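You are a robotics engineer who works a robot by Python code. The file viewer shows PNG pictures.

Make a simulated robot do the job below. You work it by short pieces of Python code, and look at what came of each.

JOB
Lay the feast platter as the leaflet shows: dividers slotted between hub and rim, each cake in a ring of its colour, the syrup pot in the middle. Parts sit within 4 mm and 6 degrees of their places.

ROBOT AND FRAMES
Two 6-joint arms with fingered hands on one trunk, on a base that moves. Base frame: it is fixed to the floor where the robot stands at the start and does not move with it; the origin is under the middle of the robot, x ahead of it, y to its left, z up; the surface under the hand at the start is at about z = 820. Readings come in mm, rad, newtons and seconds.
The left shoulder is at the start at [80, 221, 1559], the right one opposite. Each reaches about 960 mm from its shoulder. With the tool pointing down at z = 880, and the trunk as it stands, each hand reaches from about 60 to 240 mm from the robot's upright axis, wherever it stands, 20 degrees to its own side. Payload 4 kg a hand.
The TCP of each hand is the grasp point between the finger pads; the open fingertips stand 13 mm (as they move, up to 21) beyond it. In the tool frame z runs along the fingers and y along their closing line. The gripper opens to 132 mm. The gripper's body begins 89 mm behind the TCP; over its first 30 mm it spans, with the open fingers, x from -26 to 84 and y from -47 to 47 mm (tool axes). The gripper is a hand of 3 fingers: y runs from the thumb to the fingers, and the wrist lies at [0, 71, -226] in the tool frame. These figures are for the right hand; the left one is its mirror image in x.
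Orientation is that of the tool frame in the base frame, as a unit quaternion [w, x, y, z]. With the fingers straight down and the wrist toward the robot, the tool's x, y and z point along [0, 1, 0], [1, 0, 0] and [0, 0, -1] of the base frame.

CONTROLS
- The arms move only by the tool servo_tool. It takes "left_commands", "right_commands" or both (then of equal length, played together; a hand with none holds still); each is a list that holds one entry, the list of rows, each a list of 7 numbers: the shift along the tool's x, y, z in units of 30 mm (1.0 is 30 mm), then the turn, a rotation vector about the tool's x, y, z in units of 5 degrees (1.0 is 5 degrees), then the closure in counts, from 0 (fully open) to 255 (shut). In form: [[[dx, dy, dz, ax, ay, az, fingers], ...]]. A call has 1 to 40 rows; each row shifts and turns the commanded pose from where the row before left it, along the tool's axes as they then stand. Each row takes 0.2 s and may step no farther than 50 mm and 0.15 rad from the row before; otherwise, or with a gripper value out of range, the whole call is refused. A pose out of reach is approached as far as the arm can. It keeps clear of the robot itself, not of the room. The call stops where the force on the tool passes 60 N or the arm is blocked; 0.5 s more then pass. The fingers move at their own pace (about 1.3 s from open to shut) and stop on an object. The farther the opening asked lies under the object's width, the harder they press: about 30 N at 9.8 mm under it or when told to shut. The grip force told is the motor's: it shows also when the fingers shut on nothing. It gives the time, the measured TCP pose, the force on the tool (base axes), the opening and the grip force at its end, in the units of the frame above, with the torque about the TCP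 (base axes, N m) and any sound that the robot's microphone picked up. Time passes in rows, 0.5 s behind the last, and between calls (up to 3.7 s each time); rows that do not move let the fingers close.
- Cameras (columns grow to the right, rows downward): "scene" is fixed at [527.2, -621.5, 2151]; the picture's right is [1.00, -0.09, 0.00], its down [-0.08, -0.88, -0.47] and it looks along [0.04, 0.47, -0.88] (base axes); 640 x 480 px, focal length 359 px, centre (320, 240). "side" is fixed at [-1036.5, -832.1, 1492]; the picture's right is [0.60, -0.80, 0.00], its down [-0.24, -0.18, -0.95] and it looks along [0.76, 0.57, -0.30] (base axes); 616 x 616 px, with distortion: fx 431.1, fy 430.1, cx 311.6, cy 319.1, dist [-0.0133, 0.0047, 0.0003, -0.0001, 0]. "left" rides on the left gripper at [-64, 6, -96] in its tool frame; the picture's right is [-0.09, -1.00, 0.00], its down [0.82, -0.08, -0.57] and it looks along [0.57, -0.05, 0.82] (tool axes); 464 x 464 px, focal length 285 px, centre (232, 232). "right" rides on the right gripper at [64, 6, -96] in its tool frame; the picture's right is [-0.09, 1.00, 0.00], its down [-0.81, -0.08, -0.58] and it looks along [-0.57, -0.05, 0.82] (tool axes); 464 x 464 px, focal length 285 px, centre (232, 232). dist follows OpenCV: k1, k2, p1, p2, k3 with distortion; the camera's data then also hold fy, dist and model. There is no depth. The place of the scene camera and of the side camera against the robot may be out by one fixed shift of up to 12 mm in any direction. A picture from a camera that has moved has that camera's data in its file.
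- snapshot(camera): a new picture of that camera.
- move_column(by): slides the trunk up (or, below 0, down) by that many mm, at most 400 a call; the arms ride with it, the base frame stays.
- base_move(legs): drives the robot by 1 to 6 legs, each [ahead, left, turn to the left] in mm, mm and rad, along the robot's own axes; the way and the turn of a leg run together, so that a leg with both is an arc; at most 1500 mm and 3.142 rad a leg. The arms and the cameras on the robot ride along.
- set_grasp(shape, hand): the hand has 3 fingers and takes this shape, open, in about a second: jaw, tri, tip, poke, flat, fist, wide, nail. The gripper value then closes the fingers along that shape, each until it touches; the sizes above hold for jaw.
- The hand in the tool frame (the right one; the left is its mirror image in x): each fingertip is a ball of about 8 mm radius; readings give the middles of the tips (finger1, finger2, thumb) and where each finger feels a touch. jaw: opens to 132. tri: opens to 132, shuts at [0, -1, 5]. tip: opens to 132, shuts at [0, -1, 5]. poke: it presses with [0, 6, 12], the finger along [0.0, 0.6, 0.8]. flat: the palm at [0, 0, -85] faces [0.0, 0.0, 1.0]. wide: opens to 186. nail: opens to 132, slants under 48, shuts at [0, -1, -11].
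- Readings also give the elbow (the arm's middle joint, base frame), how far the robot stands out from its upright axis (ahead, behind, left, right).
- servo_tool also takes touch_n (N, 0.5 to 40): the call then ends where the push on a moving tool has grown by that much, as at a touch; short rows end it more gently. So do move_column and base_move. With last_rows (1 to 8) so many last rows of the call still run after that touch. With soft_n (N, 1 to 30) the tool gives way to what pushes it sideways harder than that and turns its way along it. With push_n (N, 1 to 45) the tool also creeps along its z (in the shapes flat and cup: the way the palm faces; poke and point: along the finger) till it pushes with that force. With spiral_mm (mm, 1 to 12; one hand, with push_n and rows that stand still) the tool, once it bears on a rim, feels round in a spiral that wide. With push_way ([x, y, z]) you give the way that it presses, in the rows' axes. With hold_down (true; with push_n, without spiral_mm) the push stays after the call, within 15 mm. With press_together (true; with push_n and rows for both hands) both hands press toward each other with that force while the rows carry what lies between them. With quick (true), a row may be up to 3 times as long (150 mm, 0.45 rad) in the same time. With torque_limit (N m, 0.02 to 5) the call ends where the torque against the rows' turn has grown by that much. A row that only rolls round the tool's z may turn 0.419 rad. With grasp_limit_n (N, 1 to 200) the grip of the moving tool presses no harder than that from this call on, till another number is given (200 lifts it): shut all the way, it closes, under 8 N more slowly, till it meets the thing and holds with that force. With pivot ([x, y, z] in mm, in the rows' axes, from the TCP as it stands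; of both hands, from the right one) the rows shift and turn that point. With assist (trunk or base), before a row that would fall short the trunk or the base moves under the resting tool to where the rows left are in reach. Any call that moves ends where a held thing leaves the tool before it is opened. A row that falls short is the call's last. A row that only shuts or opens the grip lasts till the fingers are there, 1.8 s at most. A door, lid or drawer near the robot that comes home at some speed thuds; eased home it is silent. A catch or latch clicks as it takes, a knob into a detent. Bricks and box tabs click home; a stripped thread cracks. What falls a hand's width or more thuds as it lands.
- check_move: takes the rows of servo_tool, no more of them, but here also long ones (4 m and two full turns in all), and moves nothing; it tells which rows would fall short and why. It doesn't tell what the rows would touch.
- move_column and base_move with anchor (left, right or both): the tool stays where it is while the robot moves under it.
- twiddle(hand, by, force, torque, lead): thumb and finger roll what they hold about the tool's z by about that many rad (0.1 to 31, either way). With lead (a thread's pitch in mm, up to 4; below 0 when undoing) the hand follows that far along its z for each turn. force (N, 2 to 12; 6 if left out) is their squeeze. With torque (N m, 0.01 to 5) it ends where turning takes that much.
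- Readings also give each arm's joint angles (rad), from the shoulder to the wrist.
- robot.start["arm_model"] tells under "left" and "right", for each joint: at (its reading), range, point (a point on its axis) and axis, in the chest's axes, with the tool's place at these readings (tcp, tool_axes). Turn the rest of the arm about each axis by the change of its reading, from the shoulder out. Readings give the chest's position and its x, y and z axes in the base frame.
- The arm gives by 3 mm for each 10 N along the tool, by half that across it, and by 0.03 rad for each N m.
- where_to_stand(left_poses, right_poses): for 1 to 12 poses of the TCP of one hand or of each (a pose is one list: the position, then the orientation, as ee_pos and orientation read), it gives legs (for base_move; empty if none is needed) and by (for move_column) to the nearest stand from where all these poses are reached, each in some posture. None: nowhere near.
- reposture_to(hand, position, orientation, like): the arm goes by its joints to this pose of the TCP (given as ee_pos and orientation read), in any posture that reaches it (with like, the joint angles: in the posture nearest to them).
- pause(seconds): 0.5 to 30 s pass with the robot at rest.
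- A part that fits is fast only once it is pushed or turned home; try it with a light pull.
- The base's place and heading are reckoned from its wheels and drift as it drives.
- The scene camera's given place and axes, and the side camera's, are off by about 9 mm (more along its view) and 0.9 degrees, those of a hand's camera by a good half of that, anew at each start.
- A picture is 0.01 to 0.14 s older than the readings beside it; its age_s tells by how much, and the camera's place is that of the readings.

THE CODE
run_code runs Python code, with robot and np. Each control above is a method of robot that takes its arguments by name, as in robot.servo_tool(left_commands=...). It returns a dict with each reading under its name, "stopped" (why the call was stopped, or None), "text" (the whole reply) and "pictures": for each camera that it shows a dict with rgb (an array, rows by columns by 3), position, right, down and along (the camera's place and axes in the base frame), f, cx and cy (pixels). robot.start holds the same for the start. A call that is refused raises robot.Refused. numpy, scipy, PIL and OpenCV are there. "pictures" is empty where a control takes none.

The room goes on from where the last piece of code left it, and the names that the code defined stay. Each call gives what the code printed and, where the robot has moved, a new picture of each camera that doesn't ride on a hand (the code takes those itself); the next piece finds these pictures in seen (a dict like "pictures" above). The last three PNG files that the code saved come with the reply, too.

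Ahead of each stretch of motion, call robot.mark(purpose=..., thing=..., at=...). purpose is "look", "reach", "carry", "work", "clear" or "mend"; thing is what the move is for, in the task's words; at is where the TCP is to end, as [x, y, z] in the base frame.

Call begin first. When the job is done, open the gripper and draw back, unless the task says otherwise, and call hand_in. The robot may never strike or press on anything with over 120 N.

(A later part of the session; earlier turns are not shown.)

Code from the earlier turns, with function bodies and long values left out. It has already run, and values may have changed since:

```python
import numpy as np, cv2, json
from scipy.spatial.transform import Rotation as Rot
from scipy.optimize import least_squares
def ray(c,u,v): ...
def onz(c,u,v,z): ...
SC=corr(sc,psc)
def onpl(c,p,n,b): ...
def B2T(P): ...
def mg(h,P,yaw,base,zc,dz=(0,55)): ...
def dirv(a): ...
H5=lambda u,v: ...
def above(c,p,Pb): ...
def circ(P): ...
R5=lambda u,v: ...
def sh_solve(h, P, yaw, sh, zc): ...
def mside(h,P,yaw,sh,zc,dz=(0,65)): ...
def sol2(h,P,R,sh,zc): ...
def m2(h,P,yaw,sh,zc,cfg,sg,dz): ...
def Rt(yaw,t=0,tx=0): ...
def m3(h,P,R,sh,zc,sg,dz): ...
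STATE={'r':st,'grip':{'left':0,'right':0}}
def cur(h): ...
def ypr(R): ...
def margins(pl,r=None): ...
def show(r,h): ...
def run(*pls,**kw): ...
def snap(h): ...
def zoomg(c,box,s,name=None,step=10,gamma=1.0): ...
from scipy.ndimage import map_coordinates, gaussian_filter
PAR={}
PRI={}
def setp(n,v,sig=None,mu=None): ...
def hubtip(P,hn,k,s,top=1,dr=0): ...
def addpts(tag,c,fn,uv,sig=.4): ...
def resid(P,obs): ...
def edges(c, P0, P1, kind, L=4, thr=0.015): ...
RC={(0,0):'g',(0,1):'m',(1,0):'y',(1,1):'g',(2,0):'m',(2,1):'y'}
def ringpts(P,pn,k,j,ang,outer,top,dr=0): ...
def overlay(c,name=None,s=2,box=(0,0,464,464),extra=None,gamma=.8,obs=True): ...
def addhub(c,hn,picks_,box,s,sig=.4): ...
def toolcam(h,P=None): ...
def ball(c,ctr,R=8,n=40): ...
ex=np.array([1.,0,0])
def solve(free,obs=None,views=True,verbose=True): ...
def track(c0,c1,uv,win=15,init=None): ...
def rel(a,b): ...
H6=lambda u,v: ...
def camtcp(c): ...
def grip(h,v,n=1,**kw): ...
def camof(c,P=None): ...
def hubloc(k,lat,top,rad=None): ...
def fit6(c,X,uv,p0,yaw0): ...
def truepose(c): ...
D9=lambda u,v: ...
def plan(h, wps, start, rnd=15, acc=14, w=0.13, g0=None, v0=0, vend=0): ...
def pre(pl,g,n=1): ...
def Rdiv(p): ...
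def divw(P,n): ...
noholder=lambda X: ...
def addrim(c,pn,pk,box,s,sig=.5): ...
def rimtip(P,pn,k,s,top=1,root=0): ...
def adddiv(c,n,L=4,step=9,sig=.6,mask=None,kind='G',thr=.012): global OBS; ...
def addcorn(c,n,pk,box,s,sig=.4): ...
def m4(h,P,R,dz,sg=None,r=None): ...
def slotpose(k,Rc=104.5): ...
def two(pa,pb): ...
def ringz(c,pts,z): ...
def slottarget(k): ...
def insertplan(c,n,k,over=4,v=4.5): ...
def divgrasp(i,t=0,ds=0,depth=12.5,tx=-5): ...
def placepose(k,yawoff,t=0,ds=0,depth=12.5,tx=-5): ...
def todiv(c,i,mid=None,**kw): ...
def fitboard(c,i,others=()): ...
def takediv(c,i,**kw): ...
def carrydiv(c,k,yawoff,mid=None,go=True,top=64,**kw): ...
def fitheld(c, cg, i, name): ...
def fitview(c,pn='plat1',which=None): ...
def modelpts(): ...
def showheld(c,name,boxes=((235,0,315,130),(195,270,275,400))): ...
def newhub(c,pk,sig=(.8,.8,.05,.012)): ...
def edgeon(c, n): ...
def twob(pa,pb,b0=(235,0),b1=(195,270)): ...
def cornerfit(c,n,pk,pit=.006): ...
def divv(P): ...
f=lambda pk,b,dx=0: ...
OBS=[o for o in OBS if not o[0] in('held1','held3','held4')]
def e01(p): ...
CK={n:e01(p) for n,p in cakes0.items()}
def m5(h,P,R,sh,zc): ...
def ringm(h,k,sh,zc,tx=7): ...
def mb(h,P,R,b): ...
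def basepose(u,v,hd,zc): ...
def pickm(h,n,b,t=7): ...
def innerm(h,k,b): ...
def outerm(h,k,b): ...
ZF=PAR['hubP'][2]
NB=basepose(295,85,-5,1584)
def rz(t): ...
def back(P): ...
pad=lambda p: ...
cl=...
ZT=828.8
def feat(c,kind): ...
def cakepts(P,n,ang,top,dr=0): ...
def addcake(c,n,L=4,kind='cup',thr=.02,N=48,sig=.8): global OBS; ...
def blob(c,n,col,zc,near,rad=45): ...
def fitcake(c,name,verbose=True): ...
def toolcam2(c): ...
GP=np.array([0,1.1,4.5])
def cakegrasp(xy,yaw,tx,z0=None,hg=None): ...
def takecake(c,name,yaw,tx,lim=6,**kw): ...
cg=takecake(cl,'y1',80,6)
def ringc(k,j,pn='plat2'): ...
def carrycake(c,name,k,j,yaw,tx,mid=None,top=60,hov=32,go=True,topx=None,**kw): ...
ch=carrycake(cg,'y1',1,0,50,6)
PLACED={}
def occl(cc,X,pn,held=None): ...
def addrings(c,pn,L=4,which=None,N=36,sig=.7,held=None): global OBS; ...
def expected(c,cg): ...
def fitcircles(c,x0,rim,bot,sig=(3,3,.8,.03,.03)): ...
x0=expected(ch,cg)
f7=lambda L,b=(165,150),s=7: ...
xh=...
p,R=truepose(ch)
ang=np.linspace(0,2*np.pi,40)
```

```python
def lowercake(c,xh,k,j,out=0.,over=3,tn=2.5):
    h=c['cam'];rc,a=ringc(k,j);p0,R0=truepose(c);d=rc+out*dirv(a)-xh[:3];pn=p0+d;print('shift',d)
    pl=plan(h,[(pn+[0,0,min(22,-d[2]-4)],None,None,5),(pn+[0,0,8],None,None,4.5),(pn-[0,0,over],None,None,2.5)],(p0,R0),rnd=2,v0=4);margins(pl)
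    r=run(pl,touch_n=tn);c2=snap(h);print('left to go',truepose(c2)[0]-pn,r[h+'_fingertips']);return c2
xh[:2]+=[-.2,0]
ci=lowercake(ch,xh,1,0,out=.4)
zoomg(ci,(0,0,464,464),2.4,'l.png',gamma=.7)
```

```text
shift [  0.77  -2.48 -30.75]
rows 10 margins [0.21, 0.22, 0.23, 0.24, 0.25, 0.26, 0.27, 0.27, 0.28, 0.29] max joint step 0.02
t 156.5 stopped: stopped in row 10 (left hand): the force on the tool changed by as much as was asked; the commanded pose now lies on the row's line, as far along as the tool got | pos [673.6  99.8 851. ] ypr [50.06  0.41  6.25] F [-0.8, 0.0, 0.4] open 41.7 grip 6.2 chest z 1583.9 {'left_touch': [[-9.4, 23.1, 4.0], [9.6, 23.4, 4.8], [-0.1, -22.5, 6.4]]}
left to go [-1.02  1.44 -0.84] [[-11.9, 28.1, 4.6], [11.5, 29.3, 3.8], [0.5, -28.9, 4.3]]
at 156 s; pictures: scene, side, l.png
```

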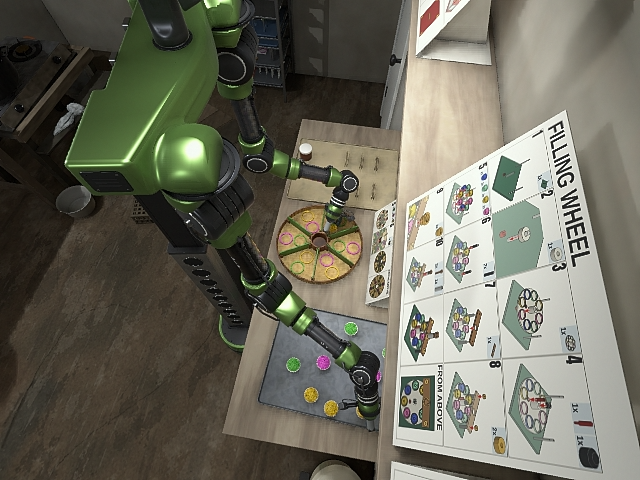

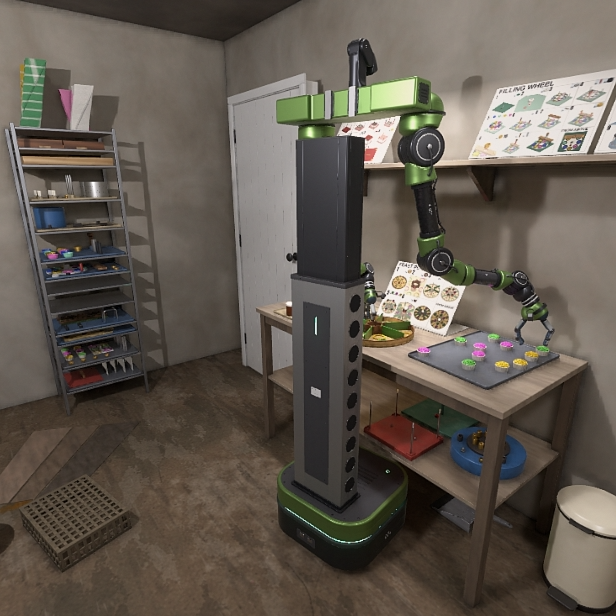

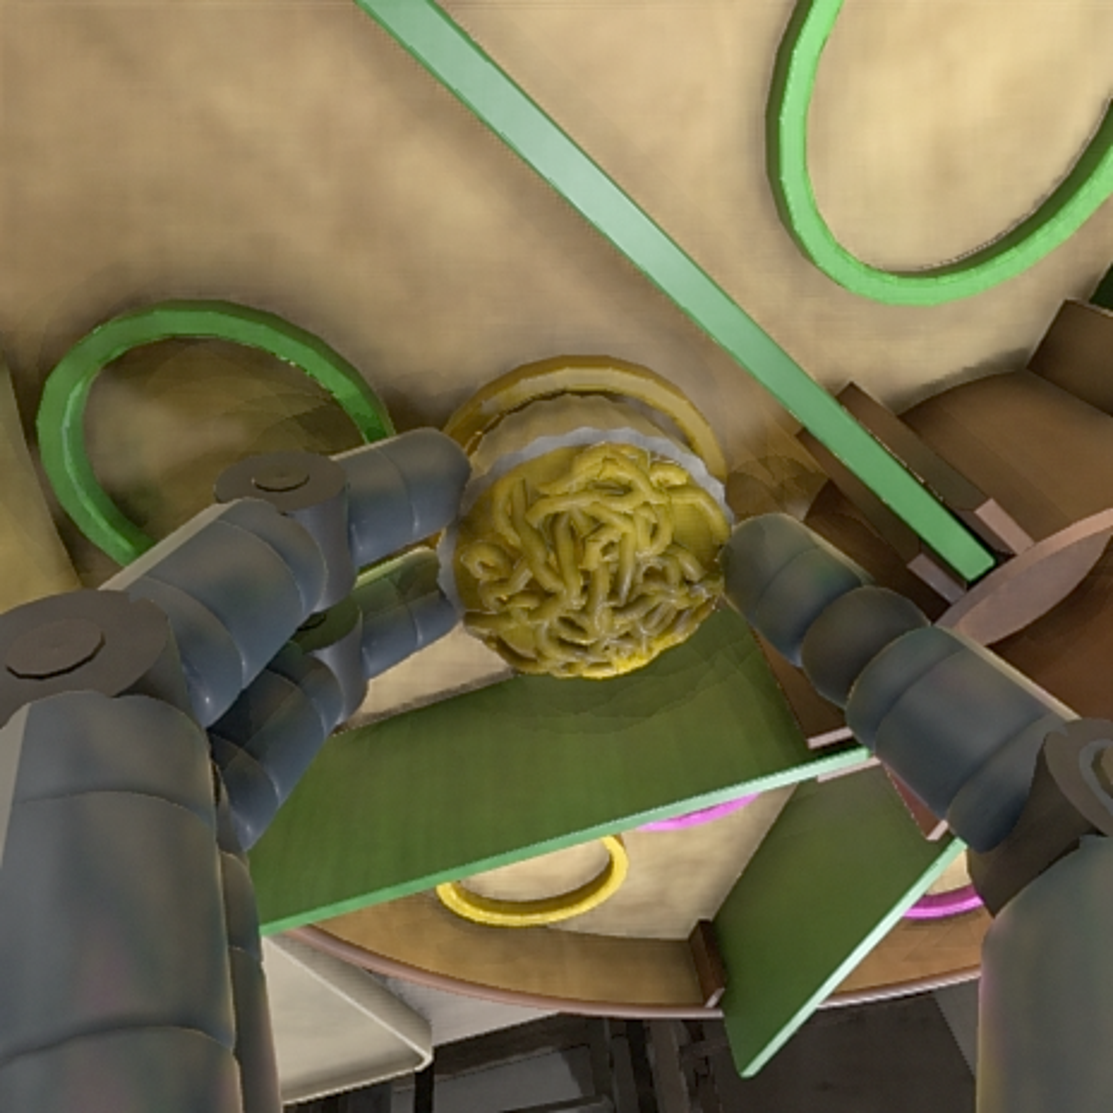

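```python
def heldat(c,cref,xref):
    pa,Ra=truepose(cref);pb,Rb=truepose(c);return np.r_[pb+Rb@Ra.T@(xref[:3]-pa),xref[3:]]
def refview(c,held=None):
    for L in (4,3): addrings(c,'plat2',L,held=held);solve([],OBS[-1:],verbose=L==3)
    print('view corr',PAR['v%d'%c['id']][3:])
refview(ci,heldat(ci,ch,xh));print('cake vs ring',heldat(ci,ch,xh)[:3]-ringc(1,0)[0])
T_=toolcam2(ci);p,R=truepose(ci)
for n,uv in [('tip outer',(795,514)),('link end',(872,582)),('dip',(900,592)),('dip2',(925,620)),('mid',(945,628)),('mid2',(1075,720)),('tip inner',(723,565)),('inner2',(800,665))]:
    X=onpl(T_,np.array(uv)/2.4,ex,0);W=p+R@X;print(n,X,'r from hub',np.linalg.norm(W[:2]-PAR['plat2'][:2]).round(1),'h',(W[2]-ZF).round(1))
```

```text
[('rings', 44, 100, 0.37)]
view corr [ 1.06 -0.67 -0.94]
cake vs ring [-0.4   0.26 -0.36]
tip outer [  0.   -38.6   20.66] r from hub 40.6 h 5.2
link end [  0.   -45.82   0.27] r from hub 35.7 h 26.2
dip [  0.   -49.67  -1.99] r from hub 32.3 h 28.9
dip2 [  0.   -50.79  -8.88] r from hub 31.9 h 35.9
mid [  0.   -53.23 -10.51] r from hub 29.8 h 37.8
mid2 [  0.   -62.83 -28.07] r from hub 22.6 h 56.3
tip inner [  0.   -21.03   2.14] r from hub 59.8 h 21.7
inner2 [  0.   -27.42 -20.83] r from hub 56.0 h 45.2
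at 156 s; pictures: none, as the robot has not moved
```

```python
PLACED[(1,0)]=ringc(1,0)[0]
def releaseplan(c,k,j,wps,g1=160,shift=2.5,up=52,g2=131):
    h=c['cam'];p0,R0=truepose(c);a=ringc(k,j)[1];p1=p0+shift*dirv(a)+[0,0,.5]
    pl=plan(h,[(p1+[0,0,16],None,g1,6),(p1+shift*2*dirv(a)+[0,0,up],None,g1,18)]+[(w[0],w[1],g2,w[2]) for w in wps],(p1,R0),rnd=[4,16]+[20]*(len(wps)+1))
    head=([[*map(float,R0.T@(p1-p0)/30),0,0,0,255.]] if shift else [])+[[0,0,0,0,0,0,float(g1)]]
    if not shift: pl=plan(h,[(p0+[0,0,16],None,g1,7),(p0+[0,0,up],None,g1,20)]+[(w[0],w[1],g2,w[2]) for w in wps],(p0,R0),rnd=[4,16]+[20]*(len(wps)+1))
    pl['rows']=head+pl['rows'];pl['poses']=[(p1,R0)]*len(head)+pl['poses'];pl['m']=margins(pl);return pl
pot0=onz(SC,305.3,149.3,889);print('pot lid from scene',pot0, e01(pot0))
POT=np.r_[e01(pot0),0]
pl=releaseplan(ci,1,0,[(POT+[10,-40,950],(135,0,0),42),(POT+[0,0,940],None,25)],g2=105)
robot.mark(purpose='clear',thing='yellow cake',at=[*POT[:2].tolist(),940])
if pl['m']>.03:
    r=run(pl);cp=snap('left');zoomg(cp,(0,0,464,464),2.4,'l.png',gamma=.8)
```

```text
pot lid from scene [596.91 505.71 889.  ] [600.32 505.51]
rows 22 margins [0.27, 0.27, 0.26, 0.25, 0.23, 0.19, 0.15, 0.14, 0.15, 0.15, 0.15, 0.15, 0.15, 0.14, 0.15, 0.15, 0.17, 0.19, 0.21, 0.22, 0.21, 0.21] max joint step 0.12
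t 162.6 stopped: None | pos [600.8 507.1 937. ] ypr [134.92  -0.02   0.26] F [-0.9, 0.1, 0.2] open 77.8 grip 0.1 chest z 1584.4 {}
at 163 s; pictures: scene, side, l.png
```

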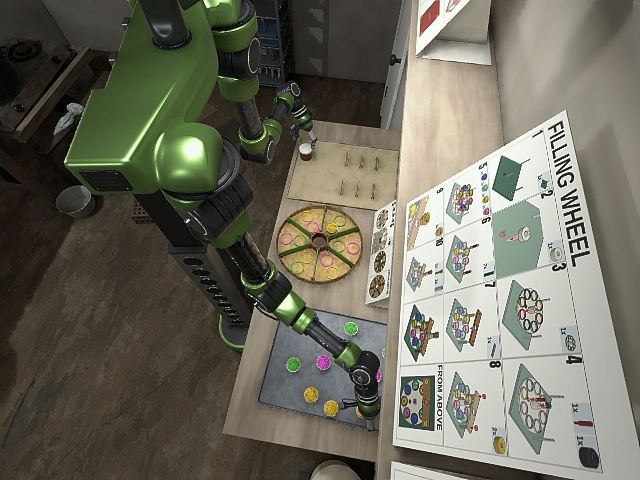

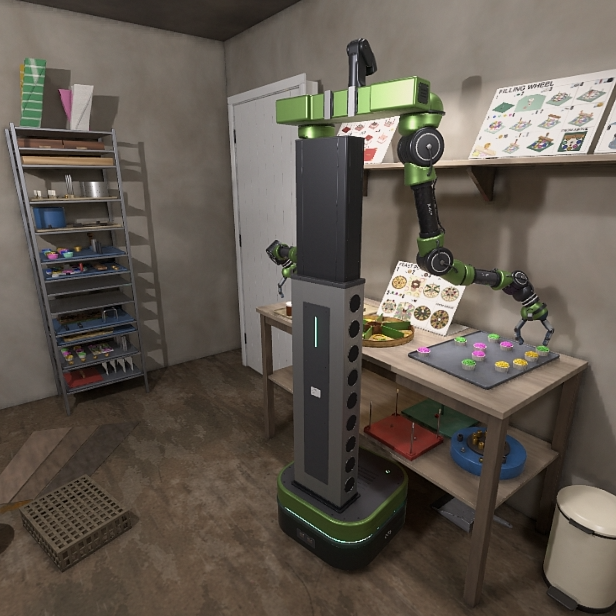

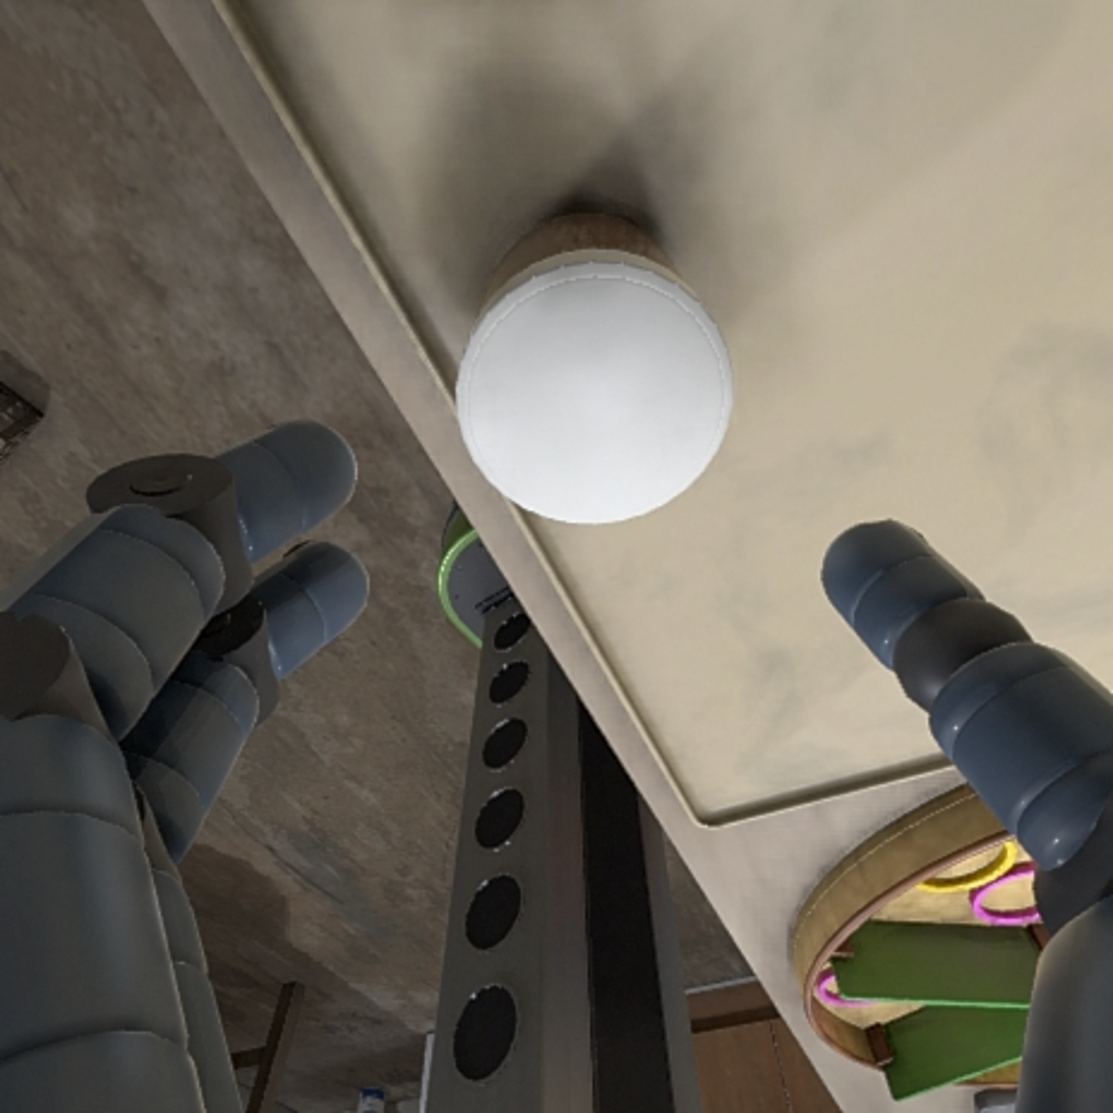

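```python
import inspect
cr=snap('right')
print(fitcake(cr,'y4'))
from PIL import Image
Image.fromarray(cr['rgb']).resize((928,928)).save('a.png')
```

```text
ck_y4 [687.357, -601.8018, 828.838, 0.0, -0.0] +- [0.1, 0.0902, 0.0966, 0.0001, 0.0001]
[('ck_y4', 46, 50, 0.37)]
y4 blob [ 687.75 -601.61] fit [ 687.36 -601.8 ] was [ 688.18 -602.48]
None
at 163 s; pictures: a.png
```

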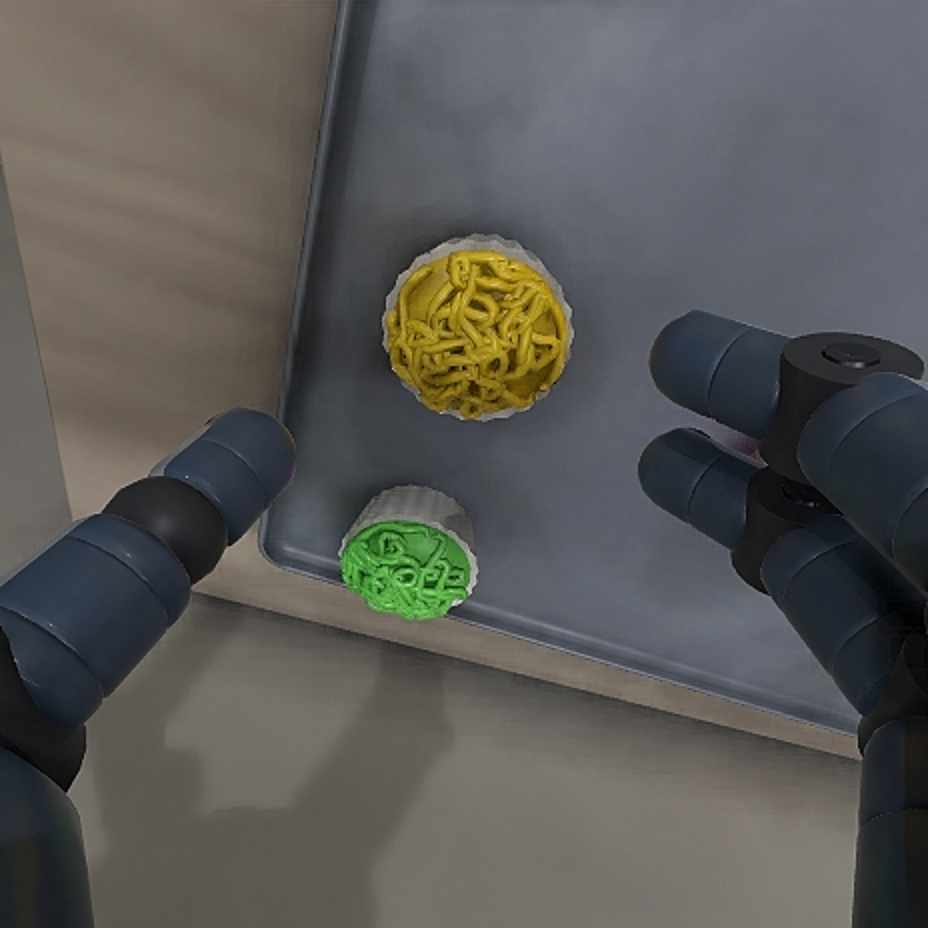

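```python
print(truepose(cr), ypr(truepose(cr)[1]))
g,e=cakegrasp(CK['y4'],95,6);print(g,e)
# dry-run of the carry
rc,a=ringc(4,0);print(rc,a)
def dry(h,p0,e0,wps,rnd=15):
    old=STATE.get('yaw_'+h);STATE['yaw_'+h]=e0[0]
    pl=plan(h,wps,(p0,Rt(*e0)),rnd=rnd);STATE['yaw_'+h]=old;margins(pl);return pl
for yaw in (217,222):
    pp,e2=cakegrasp(rc[:2],yaw,6,z0=ZF);d=(pp-g)*[1,1,0];d/=np.linalg.norm(d)
    pl=dry('right',g,e,[(g+[0,0,14],None,None,10),(g+15*d+[0,0,52],None,None,30),(pp+[0,0,58],e2,None,42),(pp+[0,0,32],e2,None,14),(pp,e2,None,14)],[7,18,14,0,0,0])
Image.fromarray(seen['scene']['rgb']).resize((1280,960),Image.BICUBIC).save('a.png')
```

```text
(array([ 685.26, -598.53,  901.75]), array([[-1.  , -0.08,  0.01],
       [-0.08,  0.99, -0.1 ],
       [-0.  , -0.1 , -0.99]])) [94.71 -0.1   5.97]
[ 687.41 -602.42  850.39] (95, 0, 6)
[557.74 -16.51 830.74] 224.52860081172713
rows 25 margins [0.73, 0.79, 0.92, 0.85, 0.74, 0.63, 0.53, 0.42, 0.33, 0.25, 0.19, 0.17, 0.18, 0.23, 0.31, 0.38, 0.43, 0.44, 0.41, 0.36, 0.35, 0.37, 0.4, 0.43, 0.45] max joint step 0.17
rows 26 margins [0.73, 0.79, 0.91, 0.86, 0.74, 0.63, 0.52, 0.41, 0.3, 0.2, 0.12, 0.06, 0.03, 0.03, 0.07, 0.14, 0.2, 0.23, 0.23, 0.19, 0.14, 0.12, 0.13, 0.15, 0.17, 0.18] max joint step 0.16
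at 163 s; pictures: a.png
```

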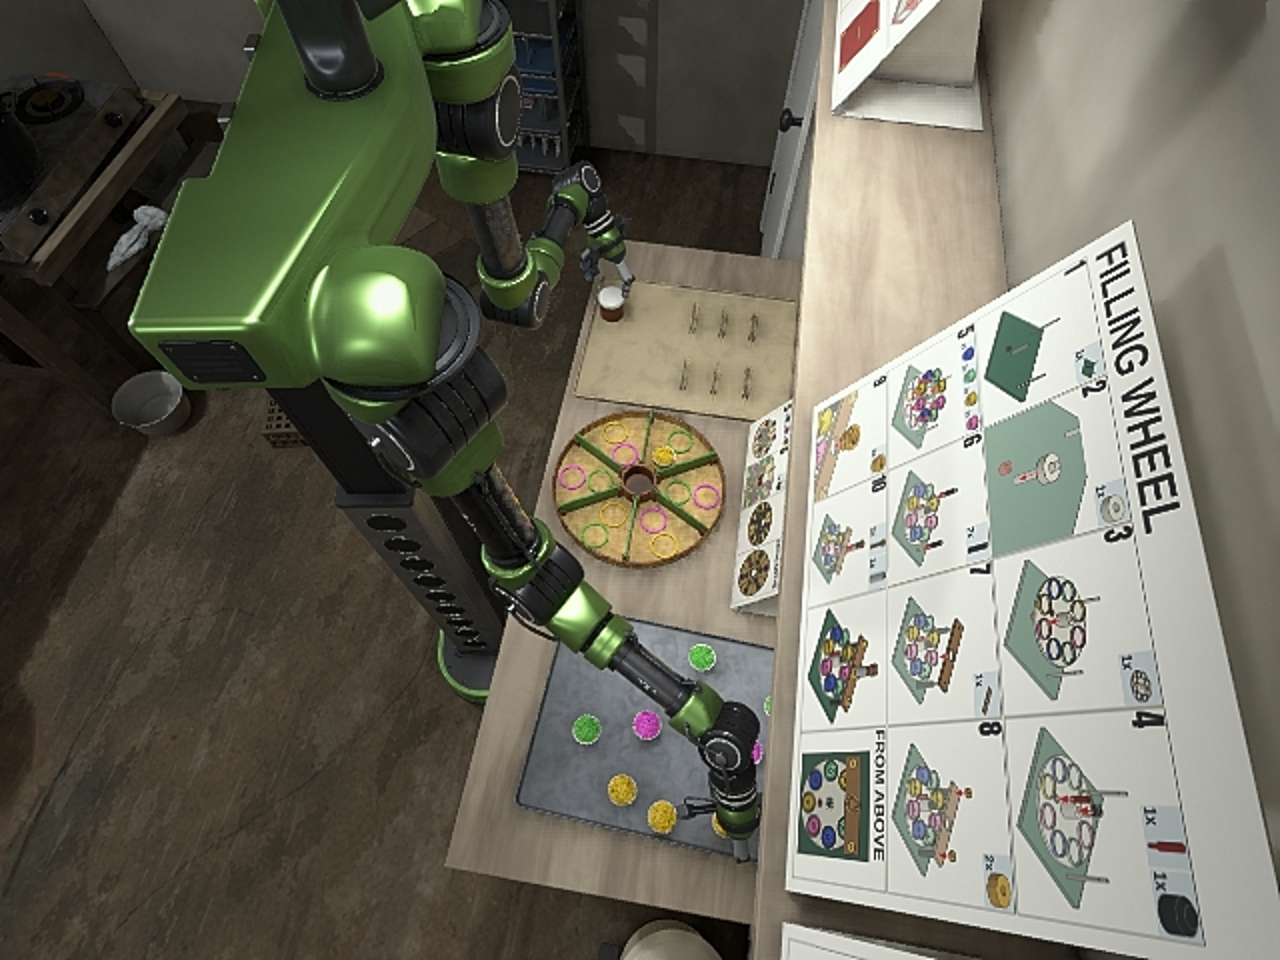

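```python
cg=takecake(cr,'y4',95,6)
if cg is not None: Image.fromarray(cg['rgb']).resize((928,928)).save('a.png')
```

```text
rows 11 margins [0.93, 0.9, 0.88, 0.86, 0.83, 0.81, 0.78, 0.76, 0.73, 0.71, 0.68] max joint step 0.03
t 165.4 stopped: None | pos [ 687.8 -603.4  849.8] ypr [95.28 -0.08  5.74] F [-1.1, -0.2, 0.4] open 63.5 grip 0.1 chest z 1584.5 {}
t 167.0 stopped: None | pos [ 687.5 -603.2  849.6] ypr [95.28 -0.08  5.74] F [-0.2, -0.5, -0.2] open 42.2 grip 5.5 chest z 1584.4 {'right_touch': [[9.1, 23.2, 4.9], [-9.9, 22.9, 5.2], [0.7, -23.4, 4.7]]}
[[12.0, 29.6, 4.9], [-11.9, 29.1, 5.9], [-0.1, -28.0, 3.8]]
tcp [ 687.69 -604.1   851.27] aim [ 687.41 -602.42  850.39]
touch r,h 22.2 15.3
touch r,h 22.3 15.0
touch r,h 26.1 20.1
at 167 s; pictures: scene, side, a.png
```

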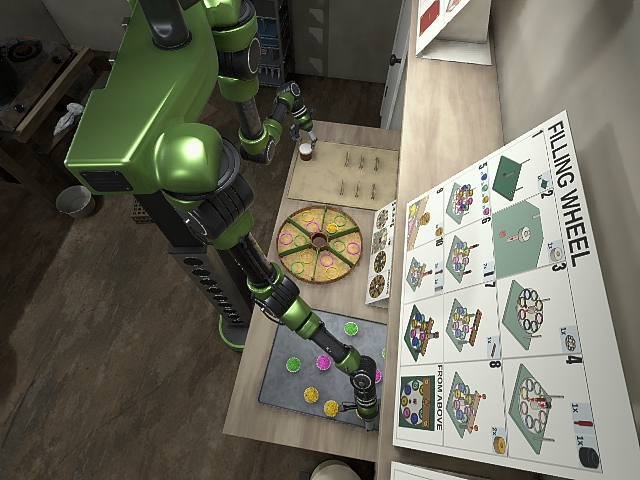

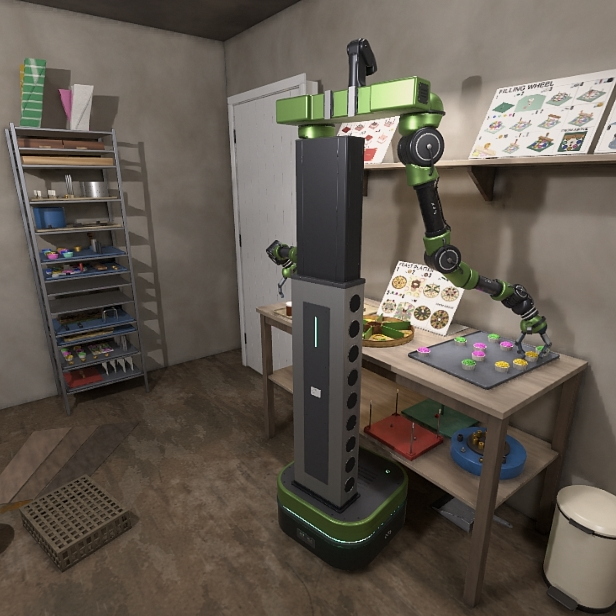

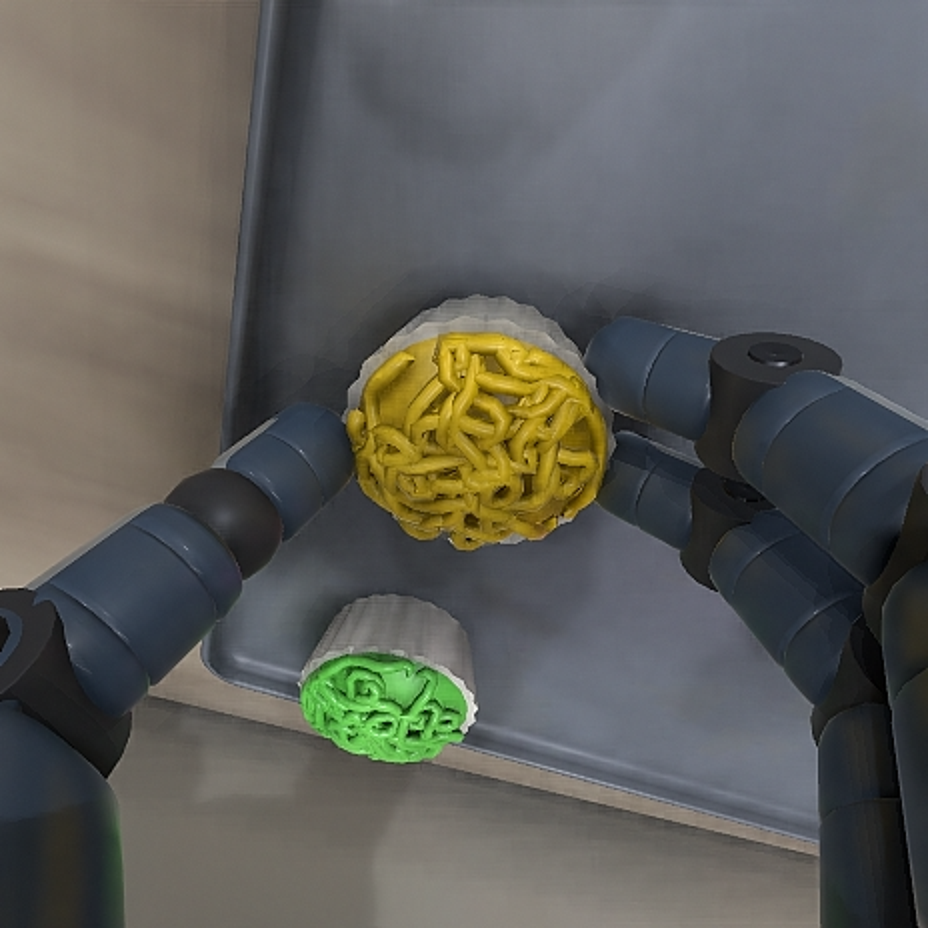

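```python
ch=carrycake(cg,'y4',4,0,217,6)
if 'rgb' in ch:
    xe=expected(ch,cg);print(xe)
    refview(ch,held=xe)
    ang=np.linspace(0,2*np.pi,48,endpoint=False)
    setp('held',xe,[3,3,.8,.03,.03])
    overlay(ch,'a.png',extra=np.r_[cakepts(PAR,'held',ang,ang*0),cakepts(PAR,'held',ang,ang*0+1)])
```

```text
rows 23 margins [0.73, 0.79, 0.91, 0.85, 0.73, 0.62, 0.52, 0.42, 0.32, 0.24, 0.18, 0.15, 0.16, 0.2, 0.28, 0.35, 0.41, 0.44, 0.42, 0.38, 0.35, 0.36, 0.38] max joint step 0.17
t 172.8 stopped: None | pos [558.8 -13.8 881.2] ypr [-143.03    0.11    5.94] F [-0.1, -0.1, -0.9] open 42.2 grip 6.5 chest z 1583.7 {'right_touch': [[8.4, 22.9, 5.1], [-9.7, 22.8, 4.9], [0.5, -22.8, 4.6]]}
[558.72 -15.03 859.15  -0.    -0.  ]
[('rings', 48, 203, 0.43)]
view corr [0.79 0.11 1.88]
at 173 s; pictures: scene, side, a.png
```

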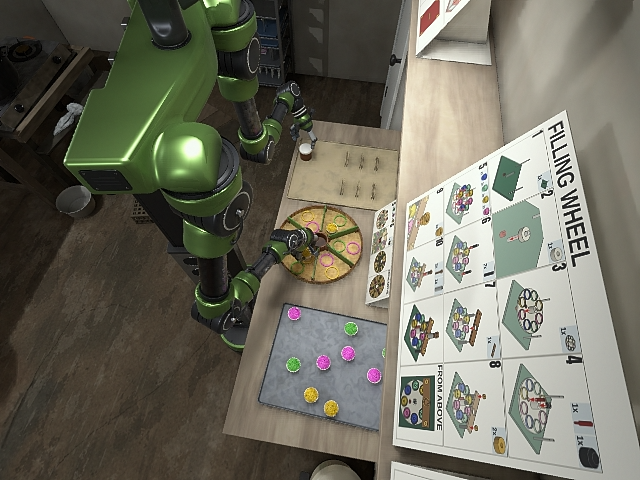

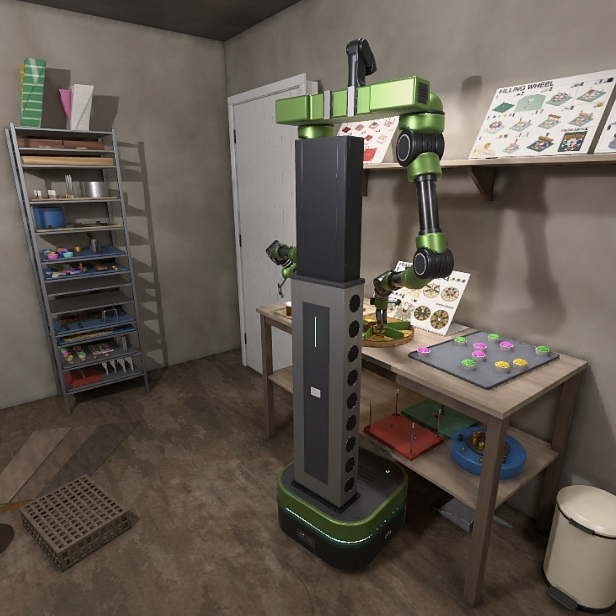

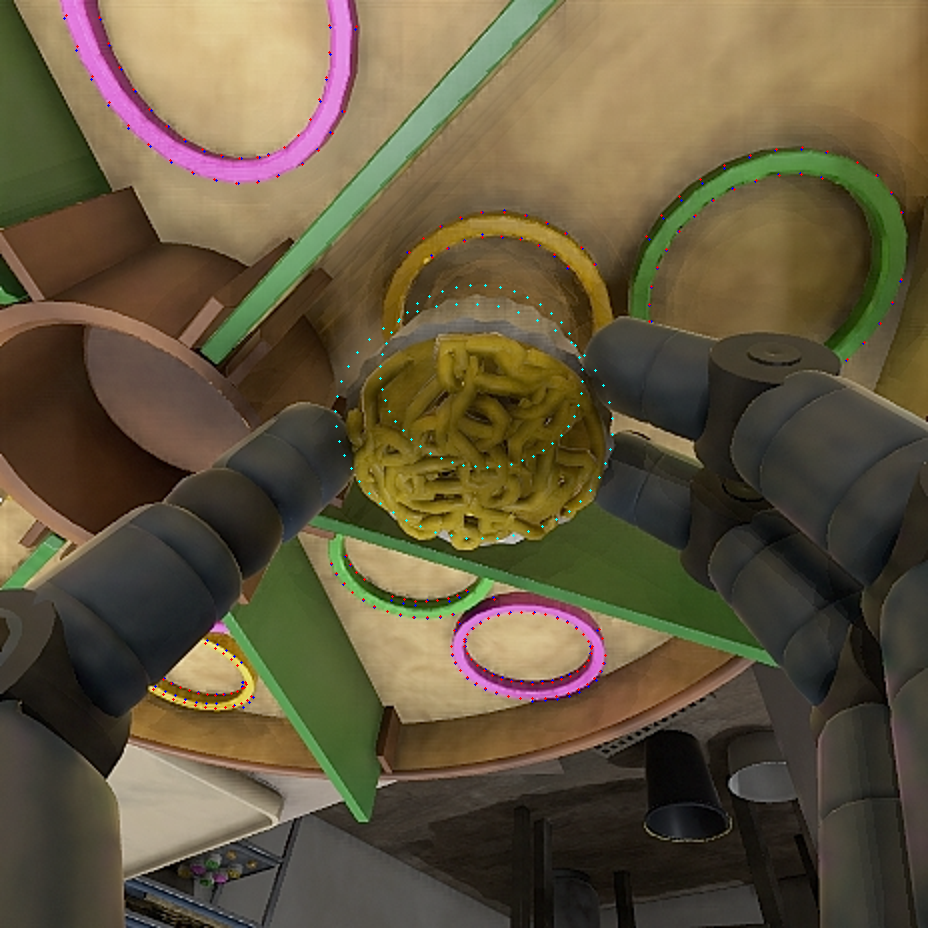

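```python
print([(o[0],o[1]['id']) for o in OBS if o[1]['cam']=='right'])
print(PAR['right'],PRI['right'],PAR['left'])
bak={k:v.copy() for k,v in PAR.items()}
ro=[o for o in OBS if o[1]['cam']=='right' and o[0] in('rings','fing')]
solve(['right'],ro)
print(PAR['v48'])
refview(ch,held=xe)
print(truepose(ch)[0],ch['r']['right_ee_pos'])
zoomg(cg,(165,140,315,290),7,'a.png',gamma=.7)
zoomg(ch,(165,140,315,290),7,'b.png',gamma=.6)
```

```text
[('fing', 41), ('ck_y4', 41), ('ck_g4', 41), ('ck_y4', 46), ('rings', 48)]
[-0.    0.   -0.   -1.14 -0.26 13.06] (array([0., 0., 0., 0., 0., 0.]), array([0.01, 0.01, 0.01, 4.  , 4.  , 4.  ])) [-0.01 -0.01  0.01 -5.88 -4.48  4.13]
right [-0.0089, -0.0043, -0.0031, -0.0714, -0.5973, 13.9901] +- [0.0015, 0.0017, 0.0014, 0.6785, 0.6554, 0.6854]
[('fing', 41, 8, 0.57), ('rings', 48, 203, 0.49)]
[-0.   -0.   -0.    0.21  0.15  1.01]
[('rings', 48, 204, 0.49)]
view corr [0.23 0.12 1.02]
[558.65 -14.13 880.84] [558.8, -13.8, 881.2]
at 173 s; pictures: a.png, b.png
```

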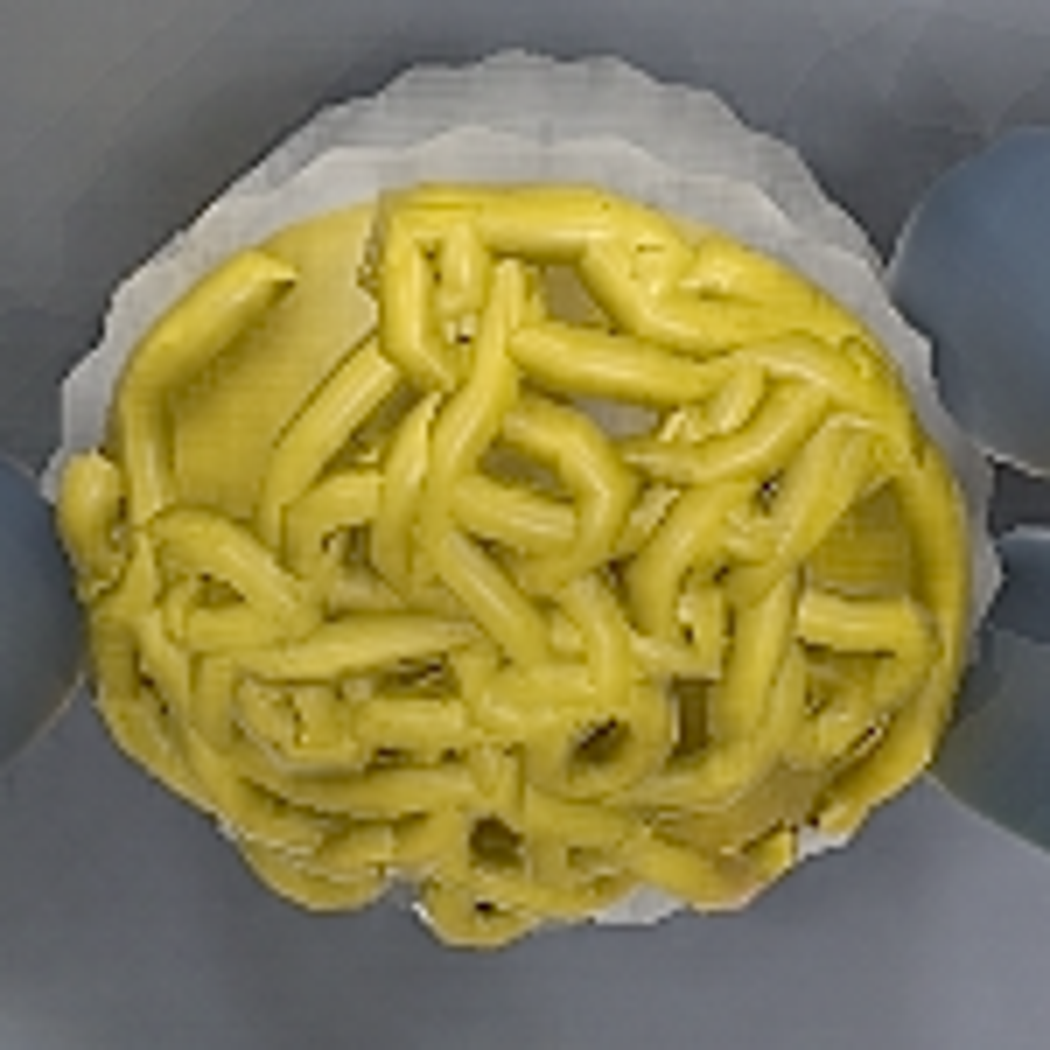

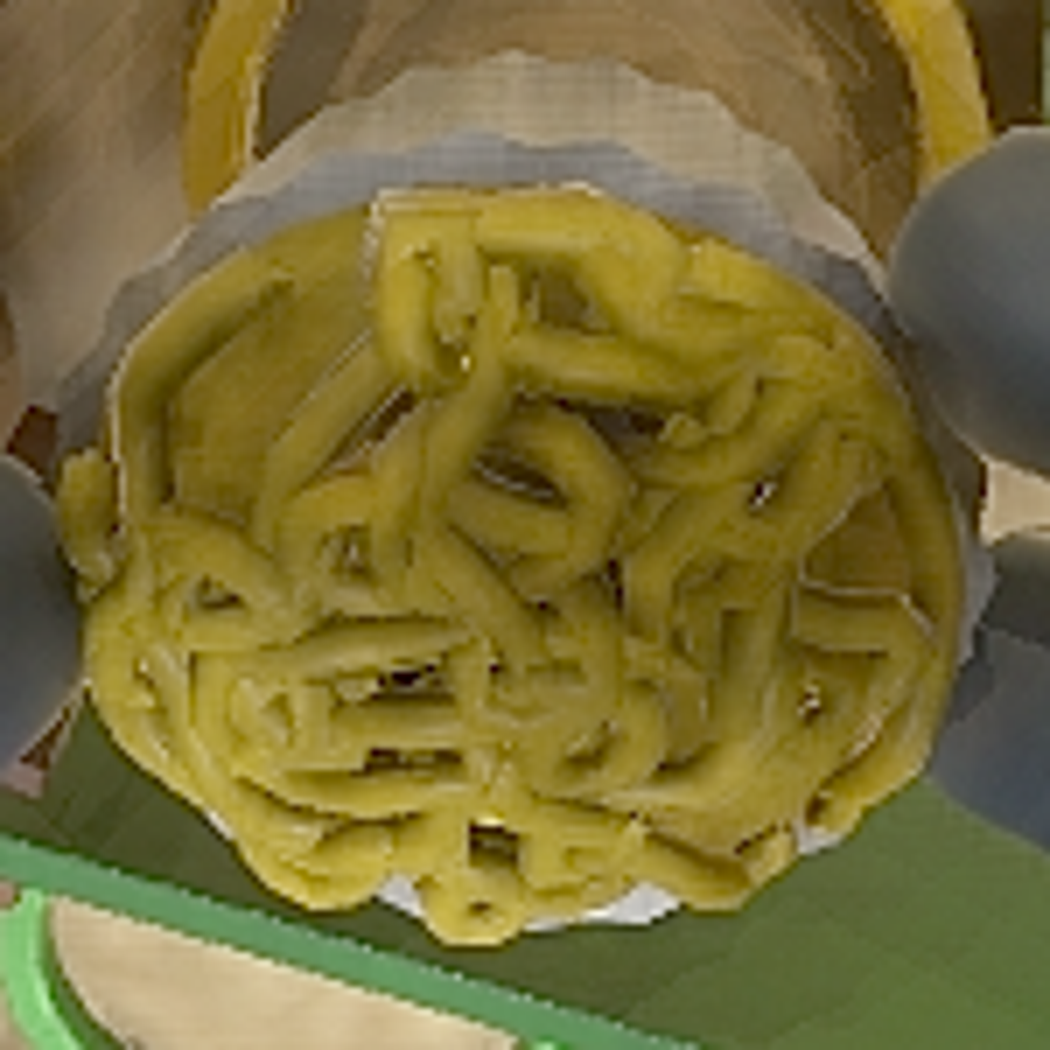

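```python
B=(165,140)
rim=f7([(340,165),(410,155),(480,130),(545,143),(610,140),(730,174),(775,215),(860,265),(930,345),(992,470),(998,575),(960,665),(830,845),(650,922),(540,928),(390,897),(220,825),(45,480),(64,385),(115,297),(215,210)],B)
bot=f7([(300,128),(365,98),(420,63),(510,52),(565,62),(620,60),(715,94),(795,152)],B)
xe=expected(ch,cg);xh=fitcircles(ch,xe,rim,bot);print(xe,xh,ringc(4,0))
p,R=truepose(ch);up=Rot.from_rotvec([xh[3],xh[4],0]).apply([0,0,1]);print('in tool',R.T@(xh[:3]+17*up-p),'tilt',np.degrees(xh[3:]))
xg=fitcircles(cg,np.r_[CK['y4'],ZT,0,0],rim,bot);print(xg,np.degrees(xg[3:]))
```

```text
circle res mm [-0.4 -0.7  0.2 -0.3  0.3  0.4 -0.3  0.1 -0.   0.1 -0.  -1.  -0.   0.5  0.2 -0.5  0.1 -0.1  0.1  0.1  0.   0.2 -0.3  0.4  0.1 -0.4  0.2  0.2  0.1]
[558.24 -14.53 858.36  -0.    -0.  ] [557.06 -14.16 858.9   -0.02  -0.02] (array([557.74, -16.51, 830.74]), np.float64(224.52860081172713))
in tool [-1.36  1.88  4.77] tilt [-0.94 -1.09]
circle res mm [-0.4 -0.7  0.2 -0.3  0.3  0.4 -0.3  0.1 -0.   0.1 -0.1 -1.  -0.1  0.5  0.2 -0.5  0.1 -0.1  0.1  0.1  0.   0.2 -0.3  0.4  0.1 -0.4  0.2  0.2  0.1]
[ 688.56 -602.94  829.37   -0.      0.02] [-0.23  1.21]
at 173 s; pictures: none, as the robot has not moved
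```

```python
ci=lowercake(ch,xh,4,0,out=0.4)
xi=heldat(ci,ch,xh);refview(ci,held=xi);xi=heldat(ci,ch,xh);print('cake',xi,'err',xi[:3]-ringc(4,0)[0])
setp('held',xi,[3,3,.8,.03,.03])
overlay(ci,'a.png',extra=np.r_[cakepts(PAR,'held',ang,ang*0),cakepts(PAR,'held',ang,ang*0+1)])
```

```text
shift [  0.39  -2.63 -28.16]
rows 9 margins [0.38, 0.39, 0.4, 0.41, 0.42, 0.42, 0.43, 0.44, 0.44] max joint step 0.02
t 175.4 stopped: stopped in row 9 (right hand): the force on the tool changed by as much as was asked; the commanded pose now lies on the row's line, as far along as the tool got | pos [559.4 -16.  851.2] ypr [-142.93    0.06    6.05] F [-0.2, -0.6, 1.6] open 42.2 grip 5.9 chest z 1583.7 {'right_touch': [[8.5, 23.5, 4.3], [-10.1, 23.6, 4.7], [0.4, -23.0, 5.4]]}
left to go [ 0.98 -1.16 -1.67] [[12.3, 28.2, 5.6], [-11.9, 29.1, 5.9], [0.2, -29.1, 3.0]]
[('rings', 49, 95, 0.76)]
view corr [-0.45  1.68  0.32]
cake [557.95 -16.4  829.82  -0.02  -0.02] err [ 0.22  0.11 -0.91]
at 175 s; pictures: scene, side, a.png
```

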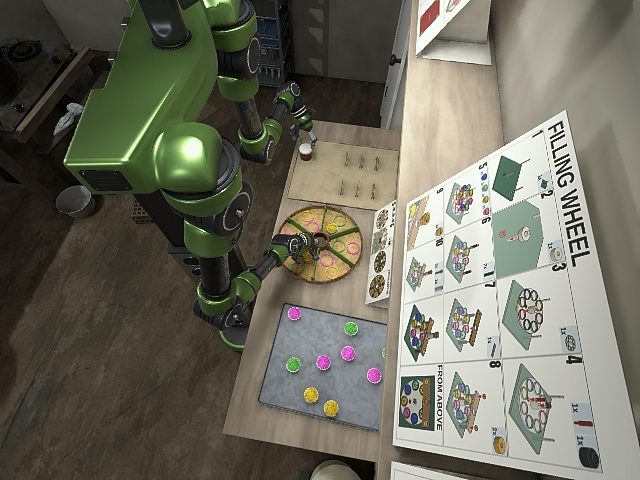

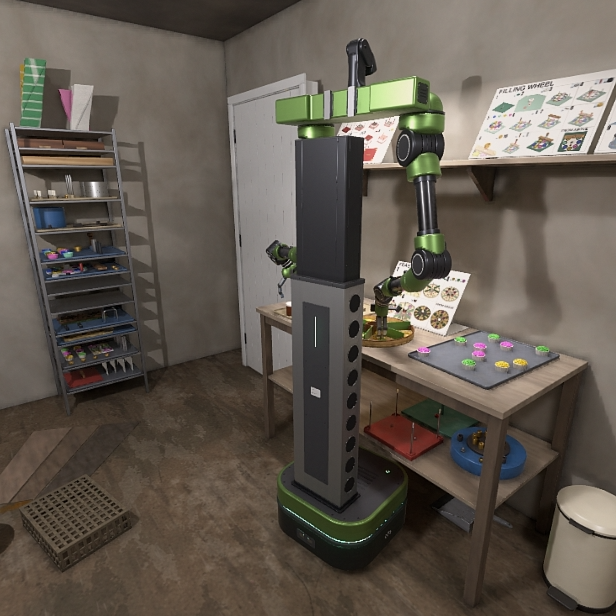

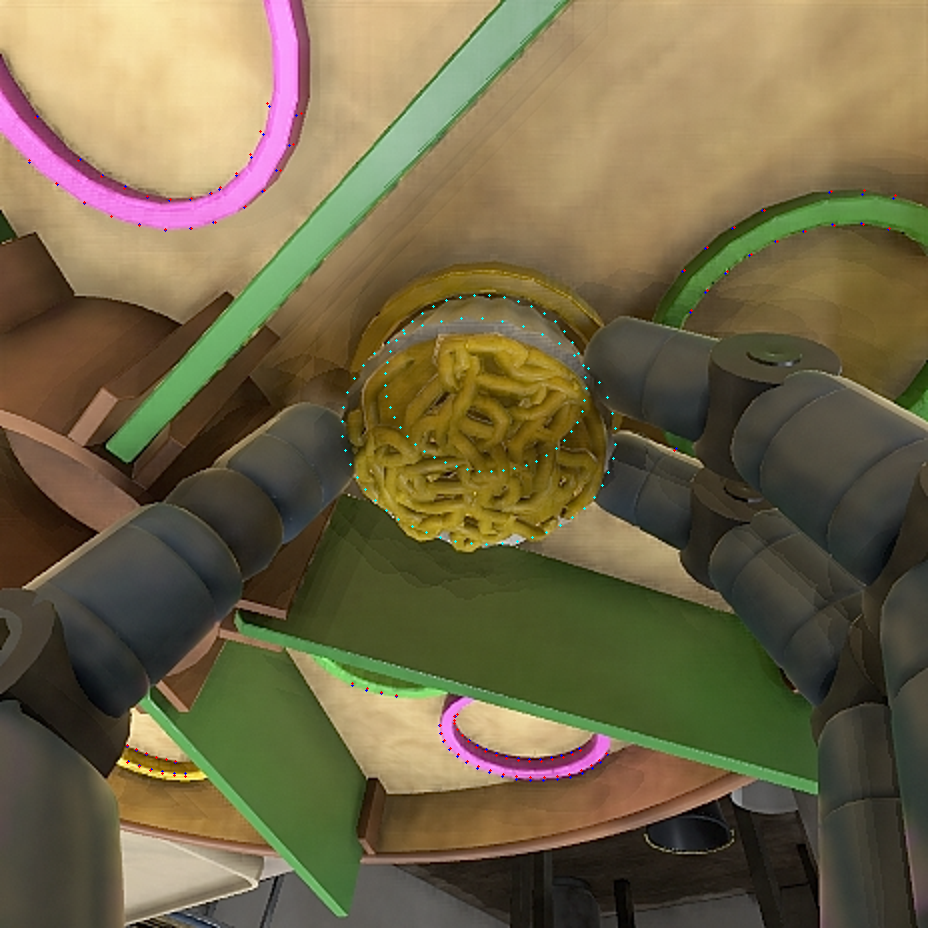

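```python
PLACED[(4,0)]=ringc(4,0)[0]
for v in (cr,cg): print(blob(v,'x','g',ZT+21,CK['g4'],25))
print(CK['g4'],B2T(CK['g4']) if callable(B2T) else B2T)
for yaw in (100,110,115,118,120,125,130,140):
    g,e=cakegrasp(CK['g4'],yaw,6)
    print(yaw,[round(mb('right',g+[0,0,z],Rt(*e),NB),2) for z in (0,20,35,52)])
g,e=cakegrasp(CK['g4'],119,6)
p0,_=truepose(ci)
pl=releaseplan(ci,4,0,[(g+[-12,30,52],e,44),(g+[0,0,36],e,16)])
```

```text
[ 775.09 -625.82]
[ 776.7  -626.61]
[ 773.83 -625.9 ] [ 909.45 -404.29]
100 [-1, np.float64(0.27), np.float64(0.4), np.float64(0.51)]
110 [np.float64(0.15), np.float64(0.35), np.float64(0.46), np.float64(0.57)]
115 [np.float64(0.19), np.float64(0.38), np.float64(0.49), np.float64(0.59)]
118 [np.float64(0.21), np.float64(0.4), np.float64(0.5), np.float64(0.52)]
120 [np.float64(0.23), np.float64(0.41), np.float64(0.51), np.float64(0.45)]
125 [np.float64(0.25), np.float64(0.38), np.float64(0.32), np.float64(0.27)]
130 [np.float64(0.22), np.float64(0.14), np.float64(0.1), np.float64(0.08)]
140 [np.float64(0.17), np.float64(0.1), np.float64(0.07), np.float64(0.05)]
rows 25 margins [0.44, 0.44, 0.42, 0.41, 0.39, 0.37, 0.34, 0.31, 0.23, 0.09, -0.09, -0.03, 0.06, 0.09, 0.06, -0.0, -0.1, -0.07, 0.06, 0.21, 0.36, 0.46, 0.5, 0.52, 0.53] max joint step 6.17
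at 175 s; pictures: none, as the robot has not moved
```

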